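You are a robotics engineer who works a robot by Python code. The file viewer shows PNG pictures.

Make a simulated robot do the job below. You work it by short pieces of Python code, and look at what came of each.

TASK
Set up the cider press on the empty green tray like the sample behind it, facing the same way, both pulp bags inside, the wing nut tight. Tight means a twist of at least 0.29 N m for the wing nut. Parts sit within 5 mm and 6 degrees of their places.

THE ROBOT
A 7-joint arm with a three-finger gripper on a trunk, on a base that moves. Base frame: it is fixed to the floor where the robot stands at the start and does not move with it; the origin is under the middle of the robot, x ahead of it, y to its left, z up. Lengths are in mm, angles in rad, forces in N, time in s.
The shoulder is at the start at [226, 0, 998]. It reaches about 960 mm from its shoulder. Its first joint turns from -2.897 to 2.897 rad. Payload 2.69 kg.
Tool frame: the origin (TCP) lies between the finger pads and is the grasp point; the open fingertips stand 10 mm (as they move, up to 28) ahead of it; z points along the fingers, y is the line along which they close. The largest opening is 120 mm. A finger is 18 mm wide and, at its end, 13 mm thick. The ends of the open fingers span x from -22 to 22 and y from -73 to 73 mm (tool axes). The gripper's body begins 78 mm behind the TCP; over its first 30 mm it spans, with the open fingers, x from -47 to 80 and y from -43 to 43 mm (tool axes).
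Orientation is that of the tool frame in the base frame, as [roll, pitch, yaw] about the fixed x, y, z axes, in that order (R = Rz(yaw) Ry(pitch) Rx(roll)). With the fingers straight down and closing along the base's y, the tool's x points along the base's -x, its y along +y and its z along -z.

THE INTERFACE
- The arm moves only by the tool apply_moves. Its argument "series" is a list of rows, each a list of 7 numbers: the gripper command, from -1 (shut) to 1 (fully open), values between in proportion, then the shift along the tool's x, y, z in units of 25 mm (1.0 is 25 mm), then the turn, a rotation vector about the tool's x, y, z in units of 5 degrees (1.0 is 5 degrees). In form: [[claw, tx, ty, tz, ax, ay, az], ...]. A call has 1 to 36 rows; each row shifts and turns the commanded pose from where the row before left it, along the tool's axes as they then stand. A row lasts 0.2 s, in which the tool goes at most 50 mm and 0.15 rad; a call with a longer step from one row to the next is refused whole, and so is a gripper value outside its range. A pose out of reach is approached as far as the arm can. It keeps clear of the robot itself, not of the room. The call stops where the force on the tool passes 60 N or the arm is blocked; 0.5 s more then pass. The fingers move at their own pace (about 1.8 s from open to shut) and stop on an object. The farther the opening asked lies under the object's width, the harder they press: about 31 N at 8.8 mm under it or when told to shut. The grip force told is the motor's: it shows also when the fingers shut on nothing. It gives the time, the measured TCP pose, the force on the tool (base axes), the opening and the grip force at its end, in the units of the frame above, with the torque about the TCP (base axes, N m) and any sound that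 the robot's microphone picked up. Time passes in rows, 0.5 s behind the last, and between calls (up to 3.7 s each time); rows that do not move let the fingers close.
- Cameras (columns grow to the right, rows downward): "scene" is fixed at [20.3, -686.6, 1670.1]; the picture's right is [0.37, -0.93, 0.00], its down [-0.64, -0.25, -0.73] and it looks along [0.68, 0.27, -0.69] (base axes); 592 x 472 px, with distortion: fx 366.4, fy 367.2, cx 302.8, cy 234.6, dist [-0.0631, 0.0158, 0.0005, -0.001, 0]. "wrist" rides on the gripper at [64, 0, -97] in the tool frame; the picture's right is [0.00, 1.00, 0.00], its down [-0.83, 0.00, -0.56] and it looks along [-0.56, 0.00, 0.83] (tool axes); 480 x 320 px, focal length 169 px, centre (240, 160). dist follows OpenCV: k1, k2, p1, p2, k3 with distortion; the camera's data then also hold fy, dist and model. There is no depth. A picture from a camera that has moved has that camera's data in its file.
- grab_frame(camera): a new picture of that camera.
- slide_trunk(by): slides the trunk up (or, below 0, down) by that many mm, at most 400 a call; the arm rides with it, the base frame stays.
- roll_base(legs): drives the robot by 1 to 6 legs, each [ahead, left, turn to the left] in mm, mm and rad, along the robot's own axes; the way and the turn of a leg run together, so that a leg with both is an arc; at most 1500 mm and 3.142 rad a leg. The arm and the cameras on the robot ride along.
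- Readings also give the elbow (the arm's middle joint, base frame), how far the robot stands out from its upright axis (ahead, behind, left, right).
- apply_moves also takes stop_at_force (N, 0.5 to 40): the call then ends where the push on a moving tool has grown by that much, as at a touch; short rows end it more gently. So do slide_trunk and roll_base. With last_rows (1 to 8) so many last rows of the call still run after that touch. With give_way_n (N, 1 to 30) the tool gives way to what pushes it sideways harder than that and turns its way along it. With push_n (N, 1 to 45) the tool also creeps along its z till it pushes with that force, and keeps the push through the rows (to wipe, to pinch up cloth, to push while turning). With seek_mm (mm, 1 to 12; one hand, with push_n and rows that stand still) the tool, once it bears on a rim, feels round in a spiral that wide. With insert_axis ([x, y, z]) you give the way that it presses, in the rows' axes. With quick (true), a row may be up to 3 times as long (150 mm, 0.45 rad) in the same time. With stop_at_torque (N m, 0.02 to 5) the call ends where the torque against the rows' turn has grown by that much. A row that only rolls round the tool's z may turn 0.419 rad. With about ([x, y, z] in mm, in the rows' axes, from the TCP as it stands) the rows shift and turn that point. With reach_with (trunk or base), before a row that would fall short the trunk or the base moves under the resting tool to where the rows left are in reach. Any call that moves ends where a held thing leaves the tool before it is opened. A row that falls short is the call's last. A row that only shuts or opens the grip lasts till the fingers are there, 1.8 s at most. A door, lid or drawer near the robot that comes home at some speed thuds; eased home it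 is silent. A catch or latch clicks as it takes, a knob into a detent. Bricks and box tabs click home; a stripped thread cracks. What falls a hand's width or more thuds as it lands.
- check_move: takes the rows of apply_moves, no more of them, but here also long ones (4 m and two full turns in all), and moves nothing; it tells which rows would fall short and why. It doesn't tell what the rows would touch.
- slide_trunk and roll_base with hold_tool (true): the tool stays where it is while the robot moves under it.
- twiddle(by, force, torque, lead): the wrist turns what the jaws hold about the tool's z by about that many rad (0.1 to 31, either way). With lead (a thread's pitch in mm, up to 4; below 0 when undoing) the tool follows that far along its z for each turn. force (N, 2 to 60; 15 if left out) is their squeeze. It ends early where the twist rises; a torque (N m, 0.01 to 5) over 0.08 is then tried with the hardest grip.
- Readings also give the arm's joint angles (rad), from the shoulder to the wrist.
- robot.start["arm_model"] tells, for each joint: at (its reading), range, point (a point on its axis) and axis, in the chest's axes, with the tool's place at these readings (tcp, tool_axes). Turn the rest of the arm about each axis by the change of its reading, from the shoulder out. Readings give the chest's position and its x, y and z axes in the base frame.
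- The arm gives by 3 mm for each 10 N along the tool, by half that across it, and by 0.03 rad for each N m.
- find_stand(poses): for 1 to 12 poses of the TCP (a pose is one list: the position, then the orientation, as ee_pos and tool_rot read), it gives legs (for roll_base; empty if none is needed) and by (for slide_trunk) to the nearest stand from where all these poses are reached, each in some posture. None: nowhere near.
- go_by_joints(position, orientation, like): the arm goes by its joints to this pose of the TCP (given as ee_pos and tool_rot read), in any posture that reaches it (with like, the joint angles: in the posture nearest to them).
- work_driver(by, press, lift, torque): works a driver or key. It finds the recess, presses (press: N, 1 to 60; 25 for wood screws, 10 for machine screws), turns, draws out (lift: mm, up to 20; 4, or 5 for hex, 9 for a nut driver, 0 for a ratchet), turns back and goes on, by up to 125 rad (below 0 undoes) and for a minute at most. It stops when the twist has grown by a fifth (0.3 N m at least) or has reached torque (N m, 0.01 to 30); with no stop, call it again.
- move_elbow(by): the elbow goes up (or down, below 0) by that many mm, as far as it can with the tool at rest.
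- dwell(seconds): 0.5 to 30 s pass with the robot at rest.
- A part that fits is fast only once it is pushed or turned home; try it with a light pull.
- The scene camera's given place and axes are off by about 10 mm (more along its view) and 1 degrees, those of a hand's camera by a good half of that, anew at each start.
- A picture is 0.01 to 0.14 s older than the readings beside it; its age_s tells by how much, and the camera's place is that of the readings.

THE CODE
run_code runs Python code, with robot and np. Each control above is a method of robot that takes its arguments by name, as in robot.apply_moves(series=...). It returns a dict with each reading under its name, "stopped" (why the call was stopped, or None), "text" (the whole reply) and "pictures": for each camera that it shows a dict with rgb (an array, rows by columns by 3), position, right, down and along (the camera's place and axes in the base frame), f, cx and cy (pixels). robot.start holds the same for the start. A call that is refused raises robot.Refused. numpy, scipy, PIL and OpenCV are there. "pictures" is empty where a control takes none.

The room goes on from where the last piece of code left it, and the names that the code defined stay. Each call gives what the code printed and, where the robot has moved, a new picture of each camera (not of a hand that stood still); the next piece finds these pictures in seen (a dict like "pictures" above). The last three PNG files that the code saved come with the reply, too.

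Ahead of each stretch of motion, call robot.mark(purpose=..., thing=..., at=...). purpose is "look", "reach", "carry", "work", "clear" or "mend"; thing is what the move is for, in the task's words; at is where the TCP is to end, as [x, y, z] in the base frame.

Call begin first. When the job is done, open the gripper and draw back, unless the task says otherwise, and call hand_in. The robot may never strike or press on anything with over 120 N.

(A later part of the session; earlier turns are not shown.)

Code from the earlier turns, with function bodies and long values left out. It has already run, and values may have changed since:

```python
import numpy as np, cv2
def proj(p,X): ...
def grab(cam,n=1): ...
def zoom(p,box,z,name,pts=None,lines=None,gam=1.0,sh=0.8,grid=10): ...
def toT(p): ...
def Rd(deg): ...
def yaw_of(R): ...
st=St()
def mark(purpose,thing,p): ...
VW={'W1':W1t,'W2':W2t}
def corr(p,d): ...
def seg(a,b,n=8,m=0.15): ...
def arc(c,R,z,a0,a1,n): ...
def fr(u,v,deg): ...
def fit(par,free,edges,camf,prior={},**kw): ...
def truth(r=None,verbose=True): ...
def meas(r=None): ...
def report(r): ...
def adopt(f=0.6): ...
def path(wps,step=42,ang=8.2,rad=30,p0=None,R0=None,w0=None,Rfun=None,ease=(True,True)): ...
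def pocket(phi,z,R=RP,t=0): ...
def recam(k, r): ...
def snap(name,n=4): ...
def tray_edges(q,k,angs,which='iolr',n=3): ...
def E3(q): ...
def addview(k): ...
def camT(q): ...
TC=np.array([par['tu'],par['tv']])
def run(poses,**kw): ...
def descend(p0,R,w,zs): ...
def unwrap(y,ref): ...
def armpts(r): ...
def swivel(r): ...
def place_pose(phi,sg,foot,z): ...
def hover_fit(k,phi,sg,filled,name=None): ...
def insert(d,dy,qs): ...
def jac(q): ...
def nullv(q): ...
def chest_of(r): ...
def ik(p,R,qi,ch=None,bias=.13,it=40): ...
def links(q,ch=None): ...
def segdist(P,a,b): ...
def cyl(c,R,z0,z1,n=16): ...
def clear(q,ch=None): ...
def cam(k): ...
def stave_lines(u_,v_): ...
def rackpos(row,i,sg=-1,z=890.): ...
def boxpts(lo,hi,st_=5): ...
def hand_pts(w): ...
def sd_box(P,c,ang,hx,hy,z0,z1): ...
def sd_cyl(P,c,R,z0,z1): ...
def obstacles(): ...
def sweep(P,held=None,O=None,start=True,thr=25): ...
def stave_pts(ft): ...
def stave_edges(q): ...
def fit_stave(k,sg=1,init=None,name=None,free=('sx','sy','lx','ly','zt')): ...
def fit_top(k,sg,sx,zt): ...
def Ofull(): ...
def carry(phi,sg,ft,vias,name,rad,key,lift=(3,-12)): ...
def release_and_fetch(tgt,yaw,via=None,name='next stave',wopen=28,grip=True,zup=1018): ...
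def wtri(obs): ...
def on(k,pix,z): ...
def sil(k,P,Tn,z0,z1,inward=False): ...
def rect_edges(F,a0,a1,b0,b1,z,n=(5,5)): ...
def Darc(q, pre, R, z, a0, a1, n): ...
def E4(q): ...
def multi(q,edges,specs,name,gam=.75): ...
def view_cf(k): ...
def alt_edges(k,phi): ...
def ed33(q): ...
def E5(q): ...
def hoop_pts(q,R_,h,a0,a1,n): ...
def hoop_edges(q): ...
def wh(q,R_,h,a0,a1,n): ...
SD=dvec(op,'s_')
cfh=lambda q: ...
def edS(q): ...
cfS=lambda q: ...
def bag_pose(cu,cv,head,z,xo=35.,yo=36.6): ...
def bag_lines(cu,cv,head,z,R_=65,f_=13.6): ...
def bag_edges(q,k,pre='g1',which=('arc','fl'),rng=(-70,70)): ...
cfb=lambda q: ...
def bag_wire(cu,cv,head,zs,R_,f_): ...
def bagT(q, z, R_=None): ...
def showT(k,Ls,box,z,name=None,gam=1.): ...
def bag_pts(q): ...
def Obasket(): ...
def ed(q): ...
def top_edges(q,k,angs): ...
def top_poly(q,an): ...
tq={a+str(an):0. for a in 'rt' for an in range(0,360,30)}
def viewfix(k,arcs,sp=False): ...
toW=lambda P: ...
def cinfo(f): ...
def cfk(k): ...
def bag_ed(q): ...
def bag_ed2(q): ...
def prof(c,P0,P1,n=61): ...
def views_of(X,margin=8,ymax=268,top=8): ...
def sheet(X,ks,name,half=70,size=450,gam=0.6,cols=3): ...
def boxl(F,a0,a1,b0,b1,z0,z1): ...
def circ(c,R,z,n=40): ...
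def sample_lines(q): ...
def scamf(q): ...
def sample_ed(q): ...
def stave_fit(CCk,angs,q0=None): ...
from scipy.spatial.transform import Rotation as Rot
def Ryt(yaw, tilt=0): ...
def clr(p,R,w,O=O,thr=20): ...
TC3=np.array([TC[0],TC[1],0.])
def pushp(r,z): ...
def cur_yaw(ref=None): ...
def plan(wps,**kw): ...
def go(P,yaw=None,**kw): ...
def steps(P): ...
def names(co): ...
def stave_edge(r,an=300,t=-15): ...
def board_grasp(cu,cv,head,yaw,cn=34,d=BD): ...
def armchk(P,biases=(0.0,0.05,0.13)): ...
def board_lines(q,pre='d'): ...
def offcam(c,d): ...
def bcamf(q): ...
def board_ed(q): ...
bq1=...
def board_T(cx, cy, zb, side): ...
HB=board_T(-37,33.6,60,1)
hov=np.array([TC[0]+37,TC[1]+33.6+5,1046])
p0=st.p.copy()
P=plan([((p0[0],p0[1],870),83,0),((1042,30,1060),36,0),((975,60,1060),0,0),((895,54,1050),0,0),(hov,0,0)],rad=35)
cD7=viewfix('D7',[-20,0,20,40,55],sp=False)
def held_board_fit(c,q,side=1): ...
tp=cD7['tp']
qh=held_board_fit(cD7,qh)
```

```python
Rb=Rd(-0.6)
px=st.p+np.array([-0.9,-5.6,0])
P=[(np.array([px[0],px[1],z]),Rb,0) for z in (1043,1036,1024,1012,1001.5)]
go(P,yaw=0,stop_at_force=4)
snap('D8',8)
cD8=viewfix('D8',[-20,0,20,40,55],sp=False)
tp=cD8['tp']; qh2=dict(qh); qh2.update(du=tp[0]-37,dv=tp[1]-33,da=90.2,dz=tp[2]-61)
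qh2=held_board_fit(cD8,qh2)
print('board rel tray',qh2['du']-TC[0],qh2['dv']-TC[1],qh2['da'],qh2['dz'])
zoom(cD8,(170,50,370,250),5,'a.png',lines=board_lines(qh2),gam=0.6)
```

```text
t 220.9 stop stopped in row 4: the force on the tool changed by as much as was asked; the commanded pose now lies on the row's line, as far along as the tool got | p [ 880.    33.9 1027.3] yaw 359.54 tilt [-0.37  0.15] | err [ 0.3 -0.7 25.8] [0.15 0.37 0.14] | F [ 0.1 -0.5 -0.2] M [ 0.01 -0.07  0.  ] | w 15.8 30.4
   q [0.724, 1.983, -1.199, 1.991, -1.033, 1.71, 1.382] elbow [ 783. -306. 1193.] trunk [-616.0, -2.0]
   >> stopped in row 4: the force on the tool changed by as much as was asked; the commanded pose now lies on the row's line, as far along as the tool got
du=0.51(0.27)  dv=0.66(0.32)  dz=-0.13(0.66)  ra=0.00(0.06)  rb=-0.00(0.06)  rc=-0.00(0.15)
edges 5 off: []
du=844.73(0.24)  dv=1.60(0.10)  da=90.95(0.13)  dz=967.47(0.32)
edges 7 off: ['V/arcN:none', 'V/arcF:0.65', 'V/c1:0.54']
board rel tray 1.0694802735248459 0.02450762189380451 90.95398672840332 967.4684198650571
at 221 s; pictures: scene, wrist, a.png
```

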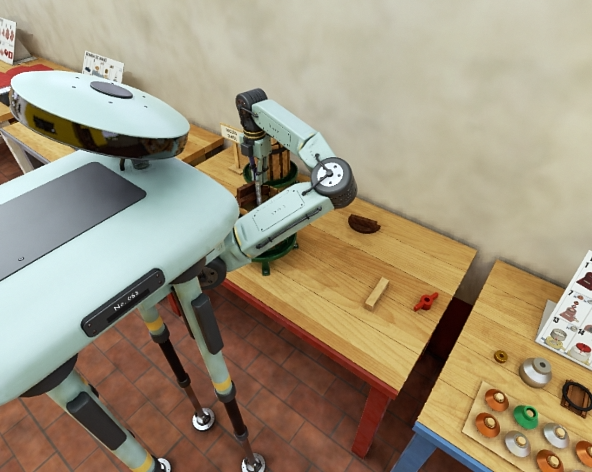

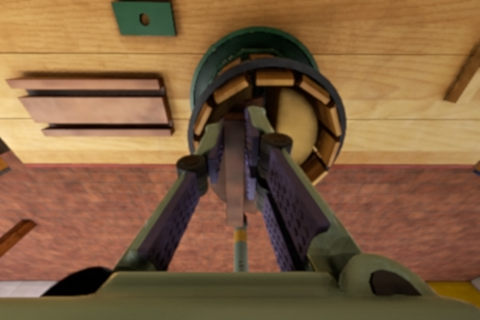

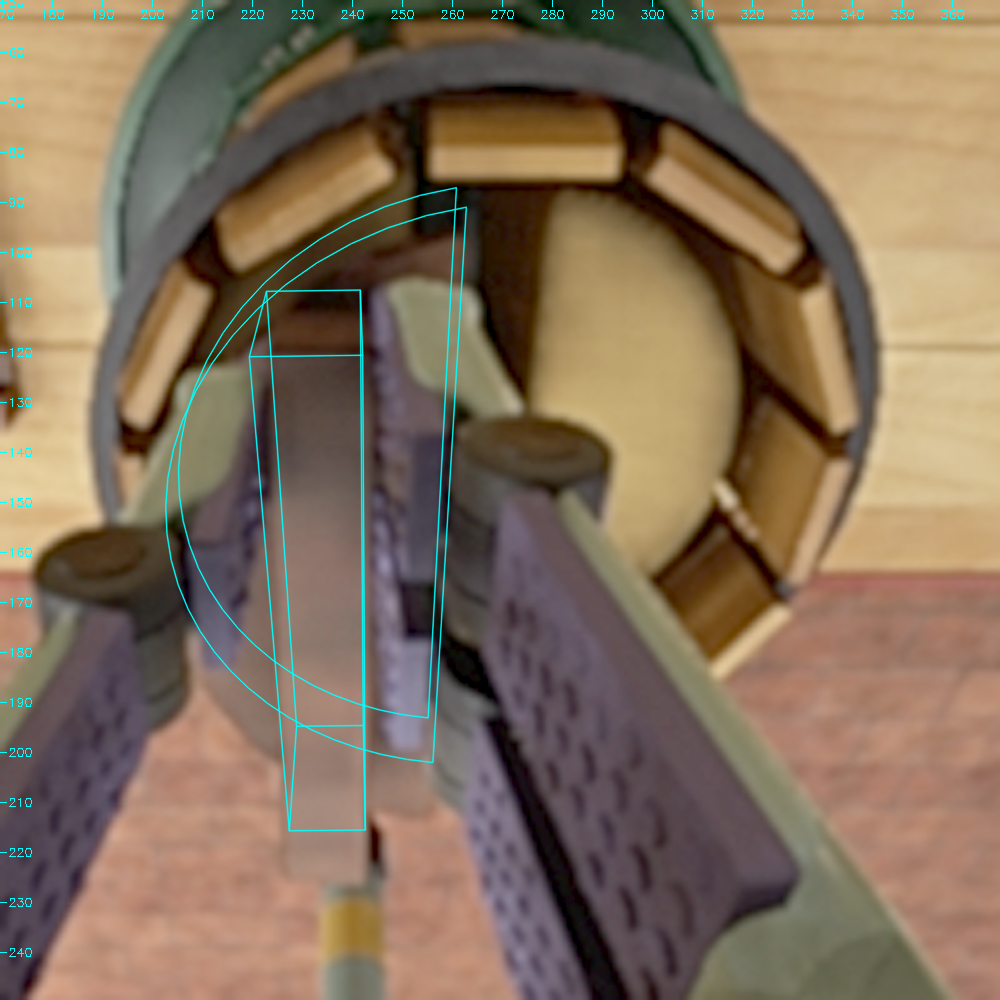

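```python
print(st.last['text'])
print(st.p,st.mp)
def Fb(q):
    Rm=Rot.from_euler('z',q['da'],degrees=True).as_matrix()@Rot.from_euler('xy',[q['dp'],q['dr']],degrees=True).as_matrix()
    o=np.array([q['du'],q['dv'],q['dz']])
    return lambda a,b,z:o+Rm@np.array([a,b,z])
def arcF(F,R_,z,a0,a1,n):
    t=np.radians(np.linspace(a0,a1,n)); P_=np.array([F(R_*np.cos(x),R_*np.sin(x),z) for x in t]); T_=np.array([F(R_*np.cos(x+1e-3),R_*np.sin(x+1e-3),z) for x in t])-P_
    return P_,T_/np.linalg.norm(T_,axis=1)[:,None]
def board_lines3(q):
    F=Fb(q); R_=q['dR']; a_=np.degrees(np.arccos(q['d0']/R_)); L=[]
    for z in (0,q['dT']):
        P_=arcF(F,R_,z,-a_,a_,30)[0]; L.append(np.vstack([P_,P_[:1]]))
    return L+boxl(F,q['c0'],q['c1'],-q['cL'],q['cL'],q['dT'],q['cH'])
def held_fit3(c,q,s=1,farflat=False,pr=None,rngs=(3,2,1.5,1.2)):
    def ed(q):
        F=Fb(q); zt=q['dT']; zc=q['cH']; E=[]; R_=q['dR']; L=q['cL']; c0,c1=q['c0'],q['c1']
        def A(n,a,b,m=6): E.append(('V',n,seg(F(*a),F(*b),m,0.1),{}))
        A('flat',(q['d0'],-s*63,zt),(q['d0'],-s*57,zt),3)
        E.append(('V','arcN',arcF(F,R_,0,-s*79,-s*55,8),{}))
        E.append(('V','arcF',arcF(F,R_,zt,s*30,s*45,5),{}))
        if farflat: E.append(('V','arcF2',arcF(F,R_,zt,s*70,s*79,4),{}))
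        A('cfar',(c0+1,s*L,zc),(c1-6,s*L,zc),4); A('cnear',(c0+1,-s*L,zc),(c1-1,-s*L,zc),4)
        A('c1',(c1,-s*20,zc),(c1,s*L,zc),10); A('c0',(c0,s*30,zc),(c0,s*L,zc),5)
        return E
    VW['V']=c
    return fit(dict(q),['du','dv','da','dz','dp'],ed,lambda q:{'V':c},pr or {'dz':(q['dz'],3),'da':(q['da'],0.7)},rngs=rngs,iters=len(rngs))
q3=dict(qh2); q3.update(dp=6,dr=0,du=TC[0]-3,dv=TC[1]+0.3,dz=970,da=90.3)
q3=held_fit3(cD8,q3,farflat=True)
F=Fb(q3)
for a_deg in range(-82,83,12):
    X=F(q3['dR']*np.cos(np.radians(a_deg)),q3['dR']*np.sin(np.radians(a_deg)),0)-TC3
    ph=np.degrees(np.arctan2(X[1],X[0])); k_=round(ph/30)*30
    print(a_deg,X.round(1),'phi',round(ph),'r_face',round(np.hypot(*X[:2])*np.cos(np.radians(ph-k_)),1))
zoom(cD8,(180,70,300,240),6.5,'a.png',lines=board_lines3(q3),gam=0.6)
Sx=corr(toT(grab('scene',8)),SD); uv=proj(Sx,[[TC[0],TC[1],985]])[0]; x,y=int(uv[0]),int(uv[1])
zoom(Sx,(x-35,y-35,x+35,y+35),13,'b.png',gam=0.6)
zoom(Sx,(x-35,y-35,x+35,y+35),13,'c.png',lines=board_lines3(q3)+[top_poly(tq,x) for x in range(0,360,30)],gam=0.6)
```

```text
time: 220.9
ee_pos: [857.9, -198.0, 1027.4]
tool_rot: [-3.139, 0.008, -0.274]
contact_force: [0.0, -0.5, -0.2]
moment: [-0.01, -0.07, 0.0]
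grip_width: 15.8
grip_force: 30.4
joint angles: [0.724, 1.983, -1.199, 1.991, -1.033, 1.71, 1.382]
elbow: [675.1, -500.2, 1192.9]
joints allow a turn about the tool's z of: [1.571, -4.538]
trunk travel left (down, up): [-616.0, -2.0]
robot x, y, heading: [250.2, -188.3, -0.278]
stands out: [673.0, 306.0, 306.0, 306.0]
chest position: [375.4, -219.7, 1038.0]
chest axes: [[0.9621, -0.2728, -0.0001], [0.2728, 0.9621, 0.0], [0.0001, 0.0, 1.0]]
stopped in row 4: the force on the tool changed by as much as was asked; the commanded pose now lies on the row's line, as far along as the tool got
[ 880.021   33.869 1027.34 ] [ 880.021   33.869 1027.34 ]
du=832.44(0.33)  dv=0.95(0.10)  da=89.80(0.14)  dz=963.56(0.33)  dp=9.44(0.26)
edges 8 off: ['V/arcF:none', 'V/arcF2:-0.64']
-82 [ 52.3   8.2 953. ] phi 9 r_face 52.3
-70 [ 49.1  21.4 953.5] phi 24 r_face 53.3
-58 [ 43.3  33.7 954.5] phi 38 r_face 54.3
-46 [ 35.1  44.4 955.9] phi 52 r_face 56.0
-34 [ 24.8  53.2 957.6] phi 65 r_face 58.5
-22 [ 13.   59.6 959.6] phi 78 r_face 59.6
-10 [  0.1  63.4 961.7] phi 90 r_face 63.4
2 [-13.2  64.4 963.9] phi 102 r_face 64.4
14 [-26.5  62.5 966.1] phi 113 r_face 67.4
26 [-39.1  57.9 968.2] phi 124 r_face 69.7
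38 [-50.5  50.8 970.1] phi 135 r_face 69.2
50 [-60.2  41.4 971.7] phi 146 r_face 72.8
62 [-67.8  30.1 973. ] phi 156 r_face 73.7
74 [-72.8  17.5 973.8] phi 166 r_face 72.8
at 221 s; pictures: a.png, b.png, c.png
```

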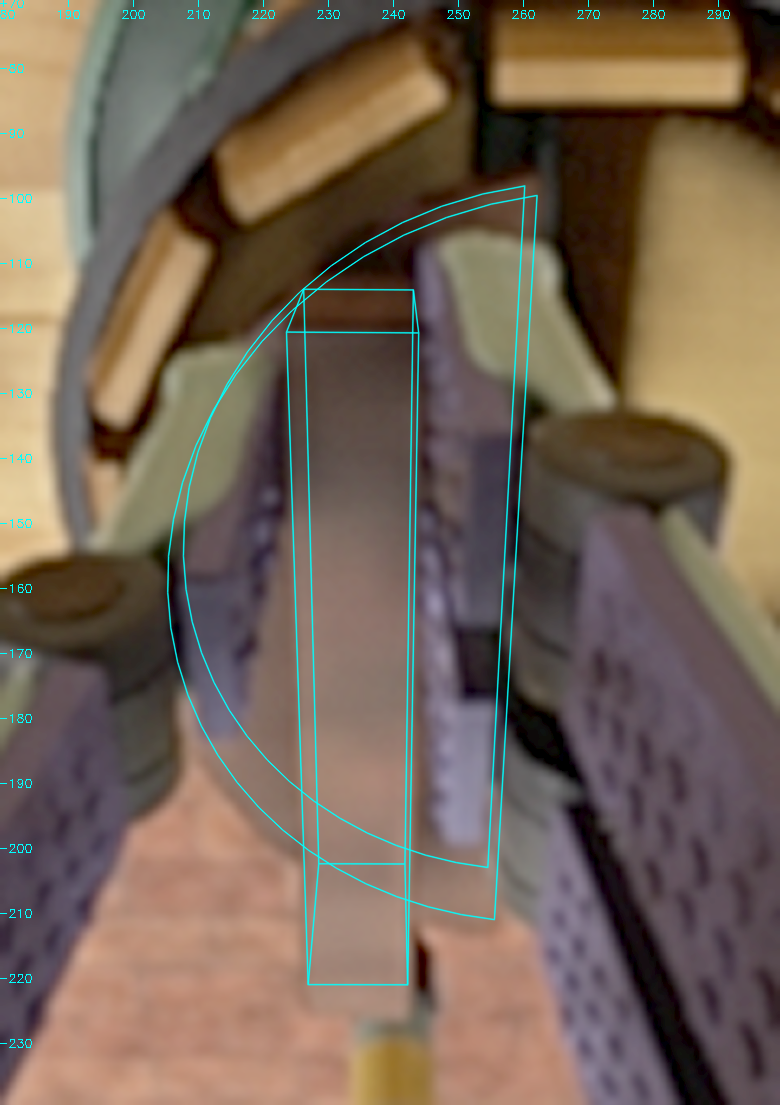

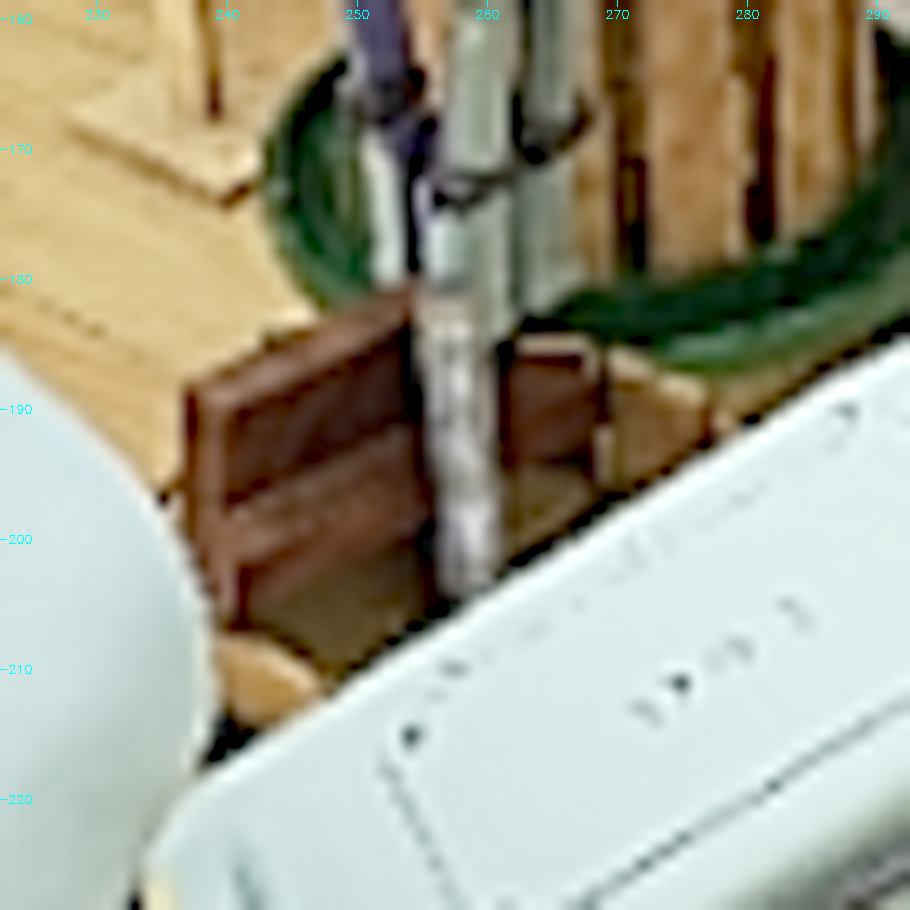

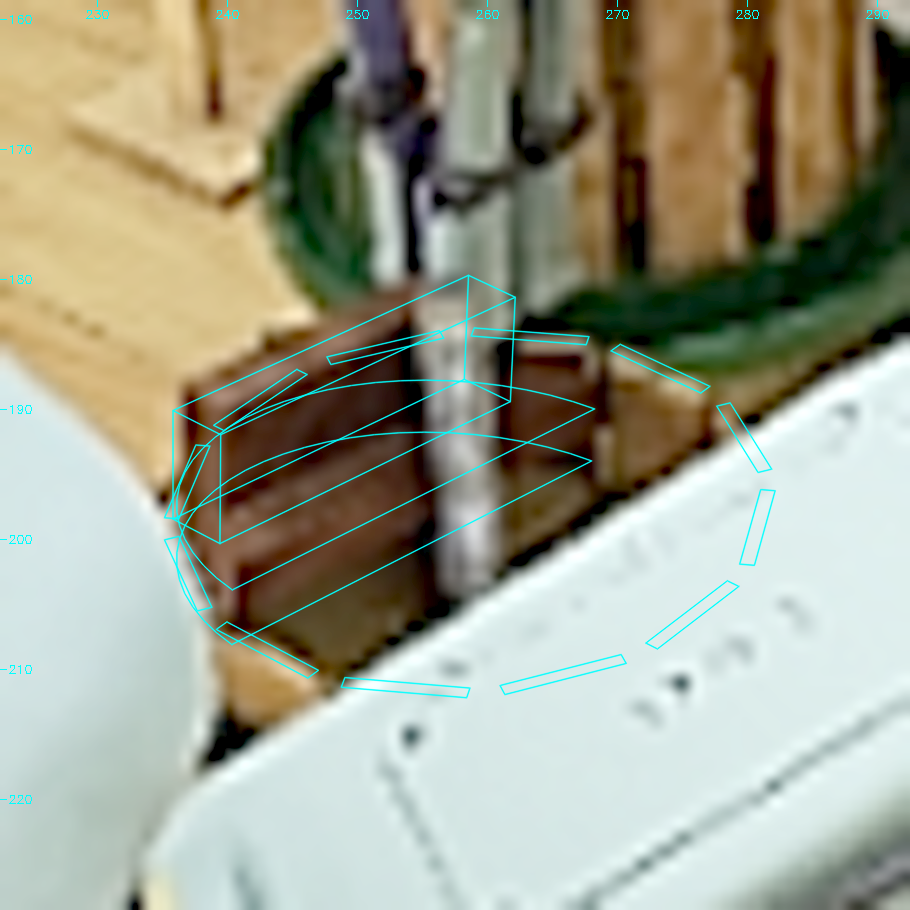

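```python
for dp0,dz0 in [(12,967),(14,969)]:
    q4=dict(q3); q4.update(dp=dp0,dz=dz0,du=832.5)
    q4=held_fit3(cD8,q4,farflat=True,pr={'dz':(dz0,5),'da':(90,0.7)},rngs=(3,2.5,2,1.5))
F=Fb(q4)
for a_deg in range(-82,83,12):
    X=F(q4['dR']*np.cos(np.radians(a_deg)),q4['dR']*np.sin(np.radians(a_deg)),0)-TC3
    ph=np.degrees(np.arctan2(X[1],X[0])); k_=round(ph/30)*30
    print(a_deg,X.round(1),'phi',round(ph),'r_face',round(np.hypot(*X[:2])*np.cos(np.radians(ph-k_)),1))
for b in (-51,-36,-20,0): print('cleat top',b,(F(34,b,q4['cH'])-cD8['tp']).round(1))
zoom(cD8,(180,70,300,240),6.5,'a.png',lines=board_lines3(q4),gam=0.6)
zoom(cD8,(180,70,300,240),6.5,'b.png',gam=0.5)
Sx2=offcam(Sx,[0,0,0])
zoom(Sx,(x-35,y-35,x+35,y+35),13,'c.png',lines=board_lines3(q4)+[top_poly(tq,x) for x in range(0,360,30)],gam=0.6)
```

```text
du=834.44(0.34)  dv=0.99(0.19)  da=89.86(0.34)  dz=970.71(0.43)  dp=10.15(0.34)
edges 8 off: ['V/flat:-0.77', 'V/arcF2:0.85', 'V/c1:0.71']
du=834.45(0.34)  dv=0.99(0.19)  da=89.86(0.34)  dz=970.72(0.43)  dp=10.15(0.35)
edges 8 off: ['V/flat:-0.78', 'V/arcF2:0.85', 'V/c1:0.71']
-82 [ 54.2   8.3 959.4] phi 9 r_face 54.2
-70 [ 51.   21.5 959.9] phi 23 r_face 54.9
-58 [ 45.2  33.7 961. ] phi 37 r_face 56.0
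-46 [ 37.   44.5 962.5] phi 50 r_face 57.0
-34 [ 26.7  53.2 964.3] phi 63 r_face 59.5
-22 [ 14.9  59.7 966.4] phi 76 r_face 59.7
-10 [  2.1  63.4 968.7] phi 88 r_face 63.4
2 [-11.3  64.4 971.1] phi 100 r_face 64.4
14 [-24.5  62.6 973.5] phi 111 r_face 66.5
26 [-37.1  57.9 975.7] phi 123 r_face 68.7
38 [-48.5  50.8 977.8] phi 134 r_face 68.2
50 [-58.1  41.3 979.5] phi 145 r_face 71.0
62 [-65.7  30.1 980.8] phi 155 r_face 71.9
74 [-70.7  17.5 981.7] phi 166 r_face 70.7
cleat top -51 [ 12.6   1.  -21.6]
cleat top -36 [ -2.2   1.  -18.9]
cleat top -20 [-17.9   1.1 -16.1]
cleat top 0 [-37.6   1.1 -12.6]
at 221 s; pictures: a.png, b.png, c.png
```

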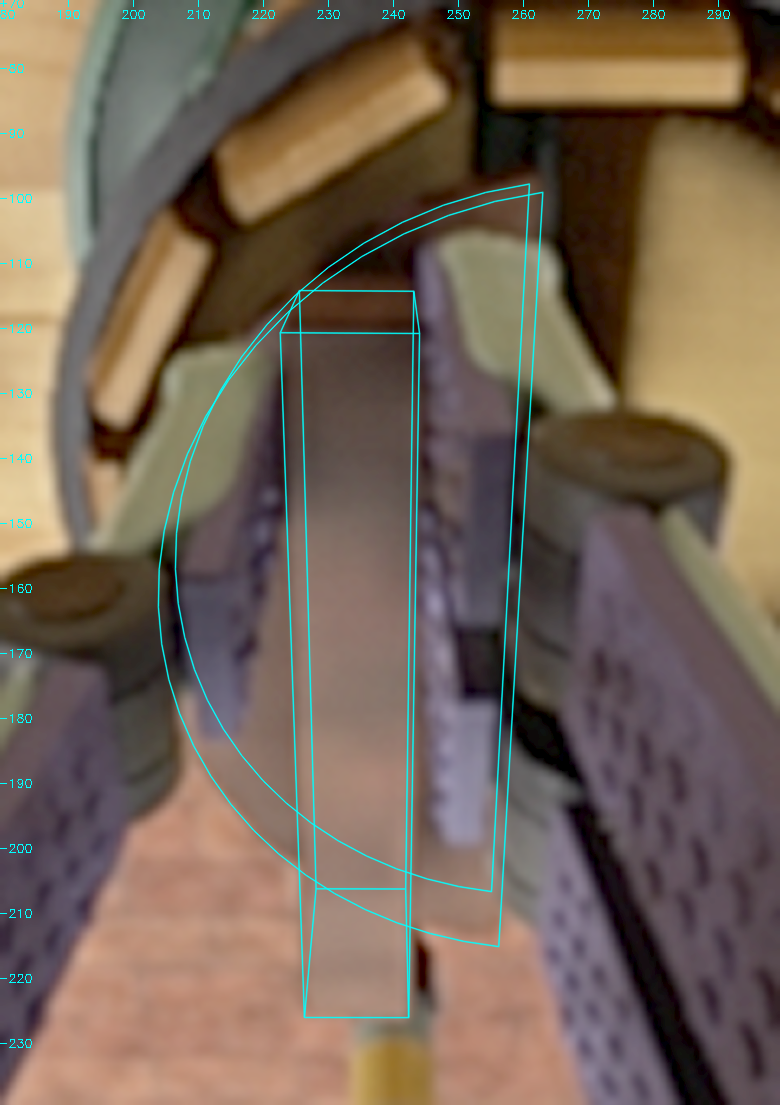

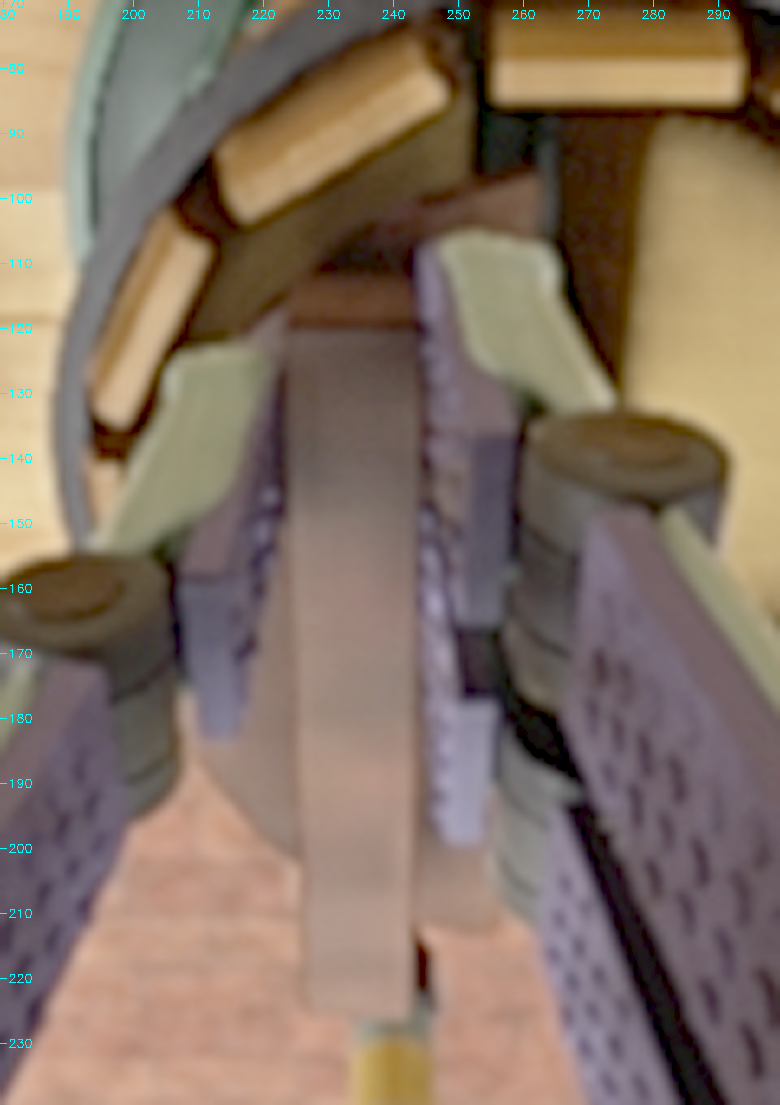

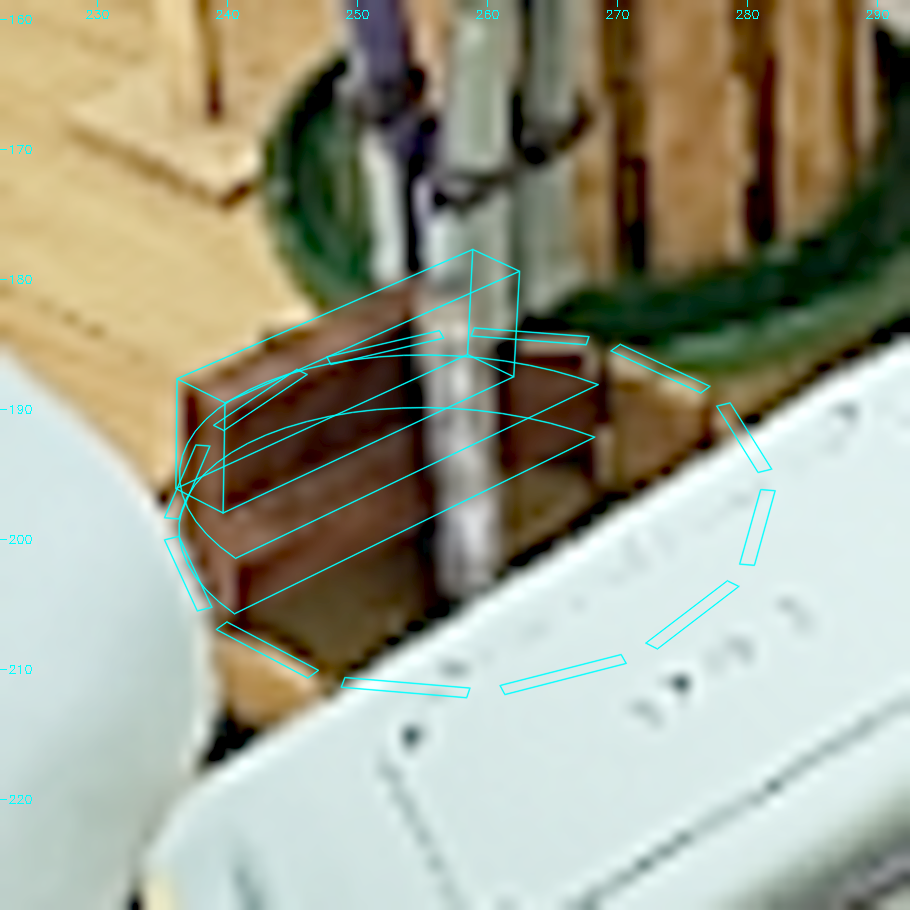

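```python
mark('mend','half board',np.array([890,35,1004]))
Rb=Rd(-0.3)
p0=st.p.copy(); px=p0+np.array([12.3,1.2,0])
P=[(p0+np.array([5,0.6,1.2]),Rb,0),(px+np.array([0,0,1]),Rb,0),(px+np.array([0,0,-3]),Rb,0),(px+np.array([0,0,-7]),Rb,0),(px+np.array([0,0,-11]),Rb,0)]
go(P,yaw=0,stop_at_force=2.5)
snap('D9',8)
cD9=viewfix('D9',[-20,0,20,40,55],sp=False)
q5=dict(q4); d_=cD9['tp']-cD8['tp']; q5.update(du=q4['du']+d_[0],dv=q4['dv']+d_[1],dz=q4['dz']+d_[2])
q5=held_fit3(cD9,q5,farflat=True,pr={'dz':(q5['dz'],5),'da':(90,0.7)},rngs=(3,2.5,2,1.5))
print('rel',q5['du']-TC[0],q5['dv']-TC[1])
zoom(cD9,(170,50,370,250),5,'a.png',lines=board_lines3(q5),gam=0.6)
```

```text
t 222.7 stop stopped in row 5: the force on the tool changed by as much as was asked; the commanded pose now lies on the row's line, as far along as the tool got | p [ 890.3   36.3 1024.3] yaw 359.95 tilt [0.29 0.05] | err [-2.   1.3  7.9] [ 0.05 -0.29  0.25] | F [-0.3 -0.3 -0.7] M [ 0.   -0.05 -0.02] | w 15.8 30.7
   q [0.712, 1.983, -1.218, 1.972, -1.056, 1.703, 1.36] elbow [ 785. -304. 1192.] trunk [-616.0, -2.0]
   >> stopped in row 5: the force on the tool changed by as much as was asked; the commanded pose now lies on the row's line, as far along as the tool got
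du=0.57(0.27)  dv=0.22(0.32)  dz=-0.07(0.65)  ra=0.00(0.06)  rb=-0.00(0.06)  rc=0.00(0.15)
edges 5 off: []
du=847.18(0.27)  dv=2.78(0.12)  da=90.77(0.14)  dz=967.90(0.29)  dp=8.66(0.21)
edges 8 off: ['V/c1:0.85']
rel 3.5213202096069836 1.2056795433548222
at 223 s; pictures: scene, wrist, a.png
```

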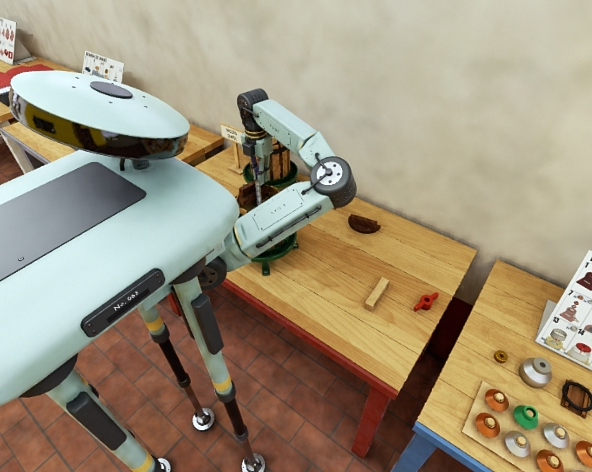

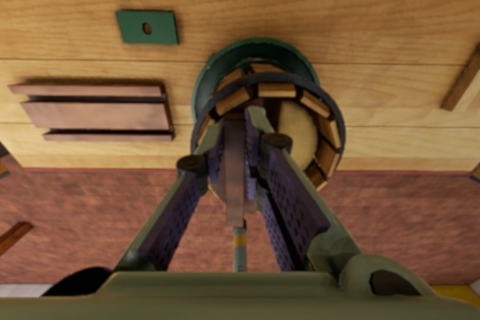

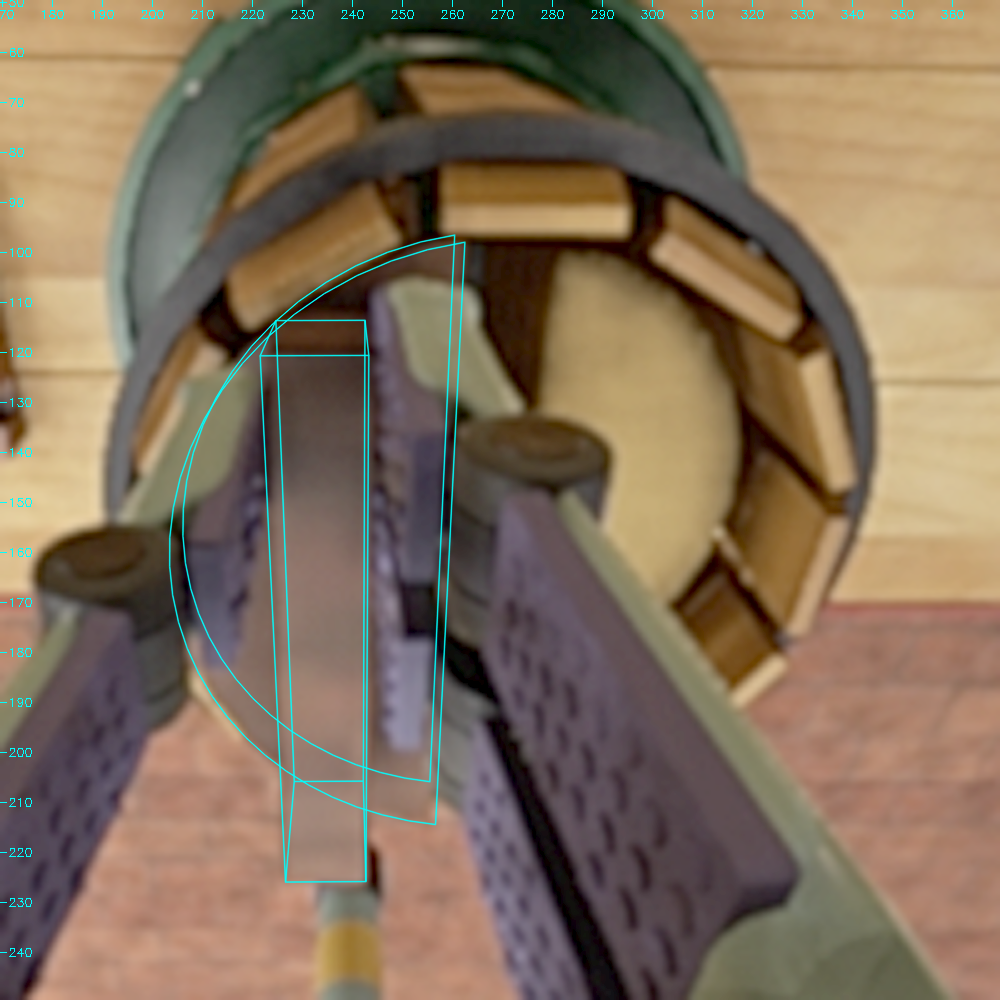

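```python
r=robot.dwell(seconds=1.0); print(r['text'])
F=Fb(q5)
for a_deg in range(-82,83,12):
    X=F(q5['dR']*np.cos(np.radians(a_deg)),q5['dR']*np.sin(np.radians(a_deg)),0)-TC3
    X2=F(q5['dR']*np.cos(np.radians(a_deg)),q5['dR']*np.sin(np.radians(a_deg)),15)-TC3
    ph=np.degrees(np.arctan2(X[1],X[0])); k_=round(ph/30)*30; n_=np.array([np.cos(np.radians(k_)),np.sin(np.radians(k_)),0])
    print(a_deg,X.round(1),'phi',round(ph),'r_face',round(X@n_,1),'top',round(X2@n_,1),round(X2[2]))
Ls=[top_poly(tq,x) for x in range(0,360,30)]
zoom(cD9,(195,165,265,235),14,'a.png',lines=Ls,gam=0.6)
zoom(cD9,(190,75,310,160),9,'b.png',lines=Ls,gam=0.6)
Sx=corr(toT(grab('scene',8)),SD)
zoom(Sx,(x-35,y-35,x+35,y+35),13,'c.png',gam=0.6)
```

```text
time: 223.7
ee_pos: [868.8, -198.3, 1025.2]
tool_rot: [-3.139, -0.005, -0.267]
contact_force: [1.1, 0.2, -0.8]
mean force: [-0.08, 0.0, -1.15]
moment: [-0.03, -0.03, 0.01]
grip_width: 15.8
grip_force: 30.6
joint angles: [0.712, 1.983, -1.218, 1.97, -1.056, 1.705, 1.36]
elbow: [678.2, -499.5, 1191.6]
trunk travel left (down, up): [-616.0, -2.0]
robot x, y, heading: [250.2, -188.3, -0.278]
stands out: [682.0, 306.0, 306.0, 306.0]
chest position: [375.4, -219.7, 1038.1]
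chest axes: [[0.9621, -0.2728, -0.0001], [0.2728, 0.9621, 0.0], [0.0001, 0.0, 1.0]]
-82 [ 67.1  11.1 958.2] phi 9 r_face 67.1 top 69.3 973
-70 [ 63.6  24.3 958.7] phi 21 r_face 67.2 top 69.2 974
-58 [ 57.6  36.4 959.6] phi 32 r_face 68.1 top 70.0 974
-46 [ 49.2  47.  960.9] phi 44 r_face 66.1 top 68.0 976
-34 [ 38.7  55.6 962.4] phi 55 r_face 67.5 top 68.7 977
-22 [ 26.8  61.8 964.2] phi 67 r_face 66.9 top 68.1 979
-10 [ 13.8  65.4 966.2] phi 78 r_face 65.4 top 65.4 981
2 [  0.4  66.2 968.2] phi 90 r_face 66.2 top 66.2 983
14 [-12.9  64.1 970.3] phi 101 r_face 64.1 top 64.1 985
26 [-25.4  59.3 972.2] phi 113 r_face 64.1 top 63.0 987
38 [-36.8  51.9 973.9] phi 125 r_face 63.3 top 62.2 989
50 [-46.3  42.3 975.4] phi 138 r_face 61.3 top 59.3 990
62 [-53.7  31.  976.5] phi 150 r_face 62.0 top 60.0 991
74 [-58.5  18.3 977.3] phi 163 r_face 59.8 top 57.9 992
at 224 s; pictures: scene, wrist, a.png, b.png, c.png
```

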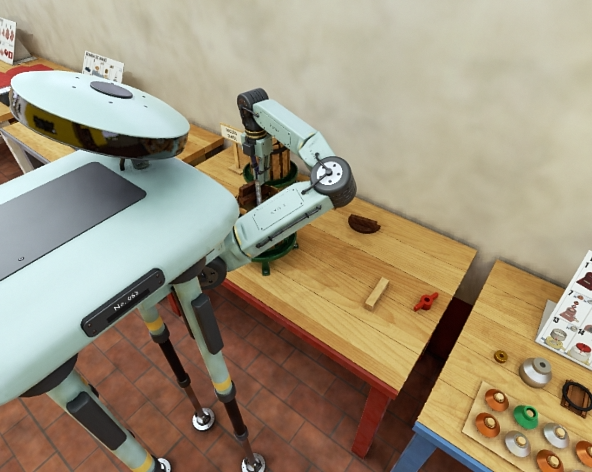

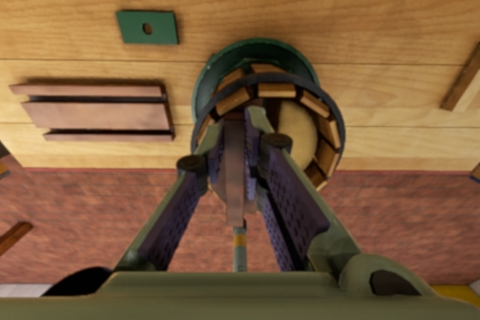

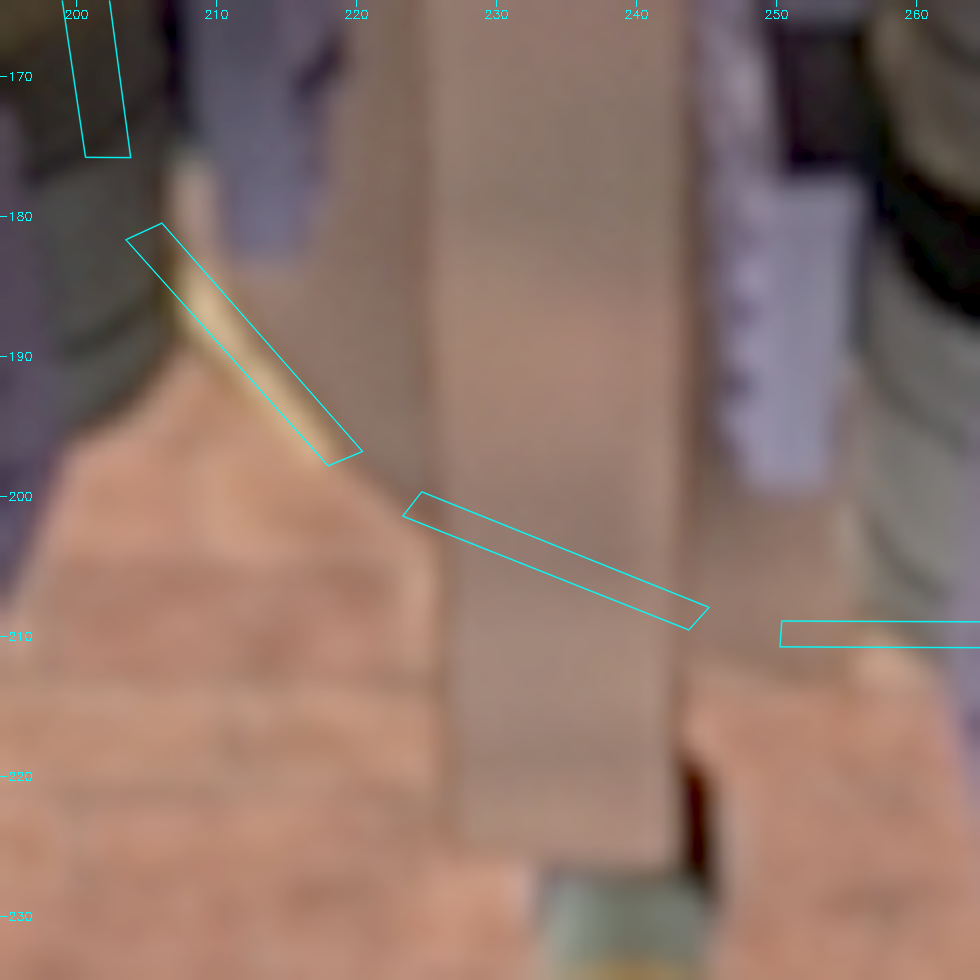

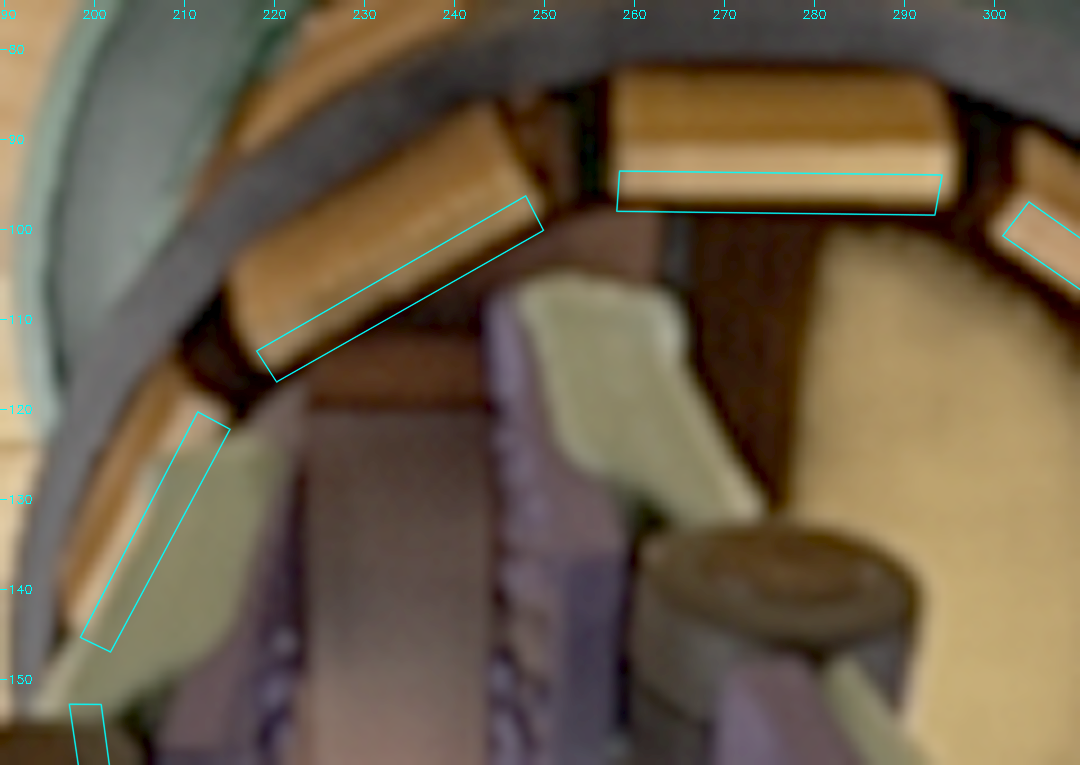

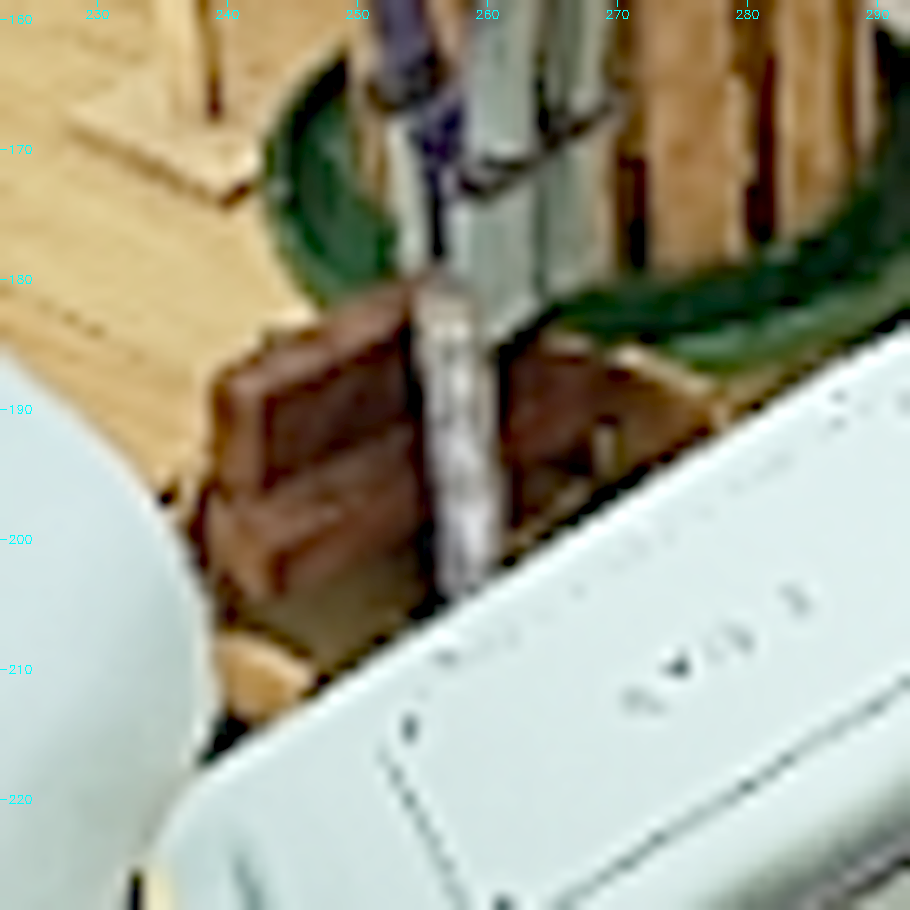

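```python
p0=st.p.copy(); print(p0)
Rb=Rd(-0.4)
P=[(p0+np.array(d),Rb,0) for d in [(-1.6,-0.3,-2),(-1.8,-0.3,-6),(-2.8,-0.3,-11),(-4,-0.3,-17),(-4.6,-0.3,-22.5)]]
go(P,yaw=0,stop_at_force=3.5)
snap('D10',8)
cD10=viewfix('D10',[-20,0,20,40,55],sp=False)
q6=dict(q5); d_=cD10['tp']-cD9['tp']; q6.update(du=q5['du']+d_[0],dv=q5['dv']+d_[1],dz=q5['dz']+d_[2])
q6=held_fit3(cD10,q6,farflat=True,pr={'dz':(q6['dz'],5),'da':(90,0.7)},rngs=(3,2.5,2,1.5))
print('rel',q6['du']-TC[0],q6['dv']-TC[1])
zoom(cD10,(170,50,370,250),5,'a.png',lines=board_lines3(q6)+Ls,gam=0.6)
```

```text
[ 890.297   36.332 1024.253]
t 225.5 stop stopped in row 5: the force on the tool changed by as much as was asked; the commanded pose now lies on the row's line, as far along as the tool got | p [ 886.8   35.8 1006.5] yaw 359.93 tilt [0.33 0.09] | err [ 1.1 -0.3  4.7] [ 0.09 -0.33  0.33] | F [-0.3  0.6 -0.2] M [ 0.03 -0.11  0.03] | w 15.8 31.2
   q [0.719, 1.965, -1.243, 2.012, -1.079, 1.674, 1.375] elbow [ 784. -308. 1190.] trunk [-616.0, -2.0]
   >> stopped in row 5: the force on the tool changed by as much as was asked; the commanded pose now lies on the row's line, as far along as the tool got
du=0.18(0.25)  dv=0.31(0.30)  dz=-0.15(0.65)  ra=0.00(0.06)  rb=-0.00(0.06)  rc=-0.00(0.15)
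edges 5 off: []
du=842.94(0.31)  dv=2.02(0.15)  da=90.74(0.19)  dz=949.81(0.33)  dp=9.01(0.23)
edges 8 off: ['V/arcF2:0.55', 'V/c1:0.49', 'V/c0:-0.52']
rel -0.719385416825844 0.45292512821782815
at 226 s; pictures: scene, wrist, a.png
```

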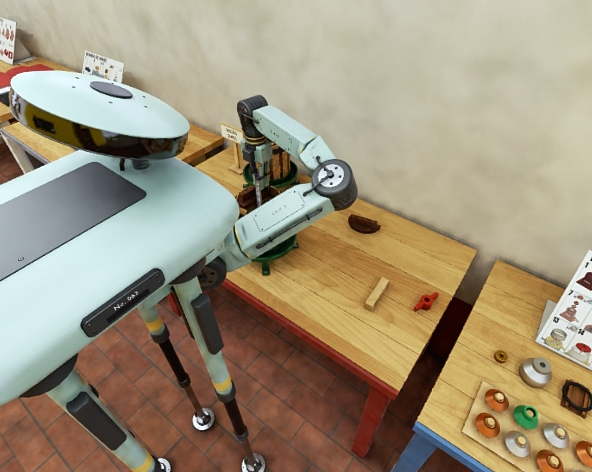

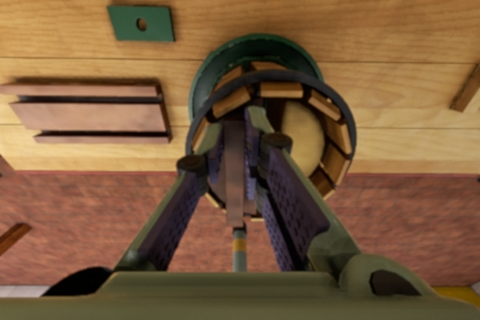

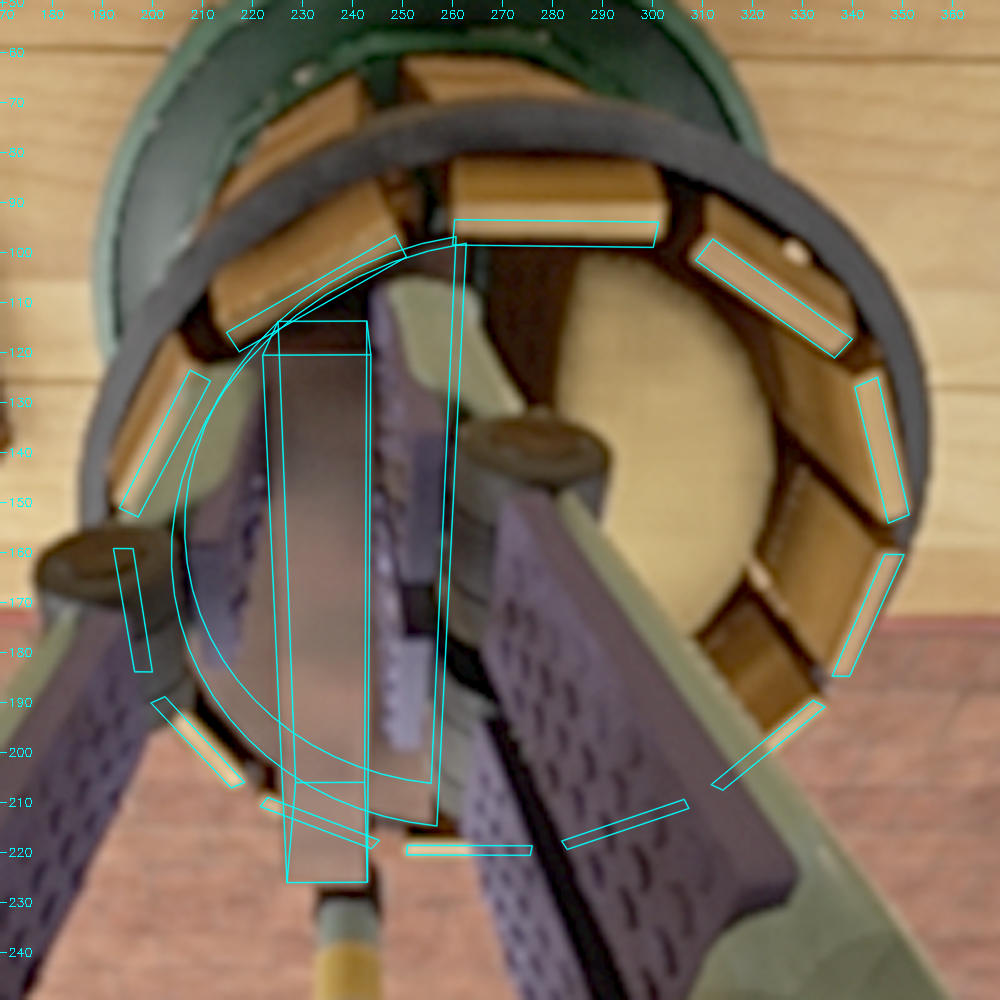

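```python
mark('clear','half board',st.p+np.array([0,0,40]))
go([(st.p,st.R,28)])
snap('D11',8)
cD11=viewfix('D11',[-20,0,20,40,55],sp=False)
q7=dict(q6); q7.update(du=TC[0],dv=TC[1]+0.5,dz=934,dp=0)
zoom(cD11,(170,50,370,250),5,'a.png',lines=board_lines3(q7),gam=0.55)
zoom(cD11,(170,50,370,250),5,'b.png',gam=0.55)
```

```text
t 226.1 stop None | p [ 886.3   35.8 1008.2] yaw 359.40 tilt [0.32 0.04] | err [-0.5  0.   1.8] [ 0.04 -0.32 -0.2 ] | F [ 0.5 -0.6 -0.2] M [ 0.04 -0.02  0.01] | w 27.5 0.1
   q [0.719, 1.969, -1.241, 2.011, -1.075, 1.674, 1.384] elbow [ 786. -311. 1189.] trunk [-616.0, -2.0]
   >> mean force: [0.3, -0.19, -0.39]
du=0.81(0.26)  dv=0.38(0.30)  dz=-0.18(0.66)  ra=0.00(0.06)  rb=-0.00(0.06)  rc=0.00(0.15)
edges 5 off: []
at 226 s; pictures: scene, wrist, a.png, b.png
```

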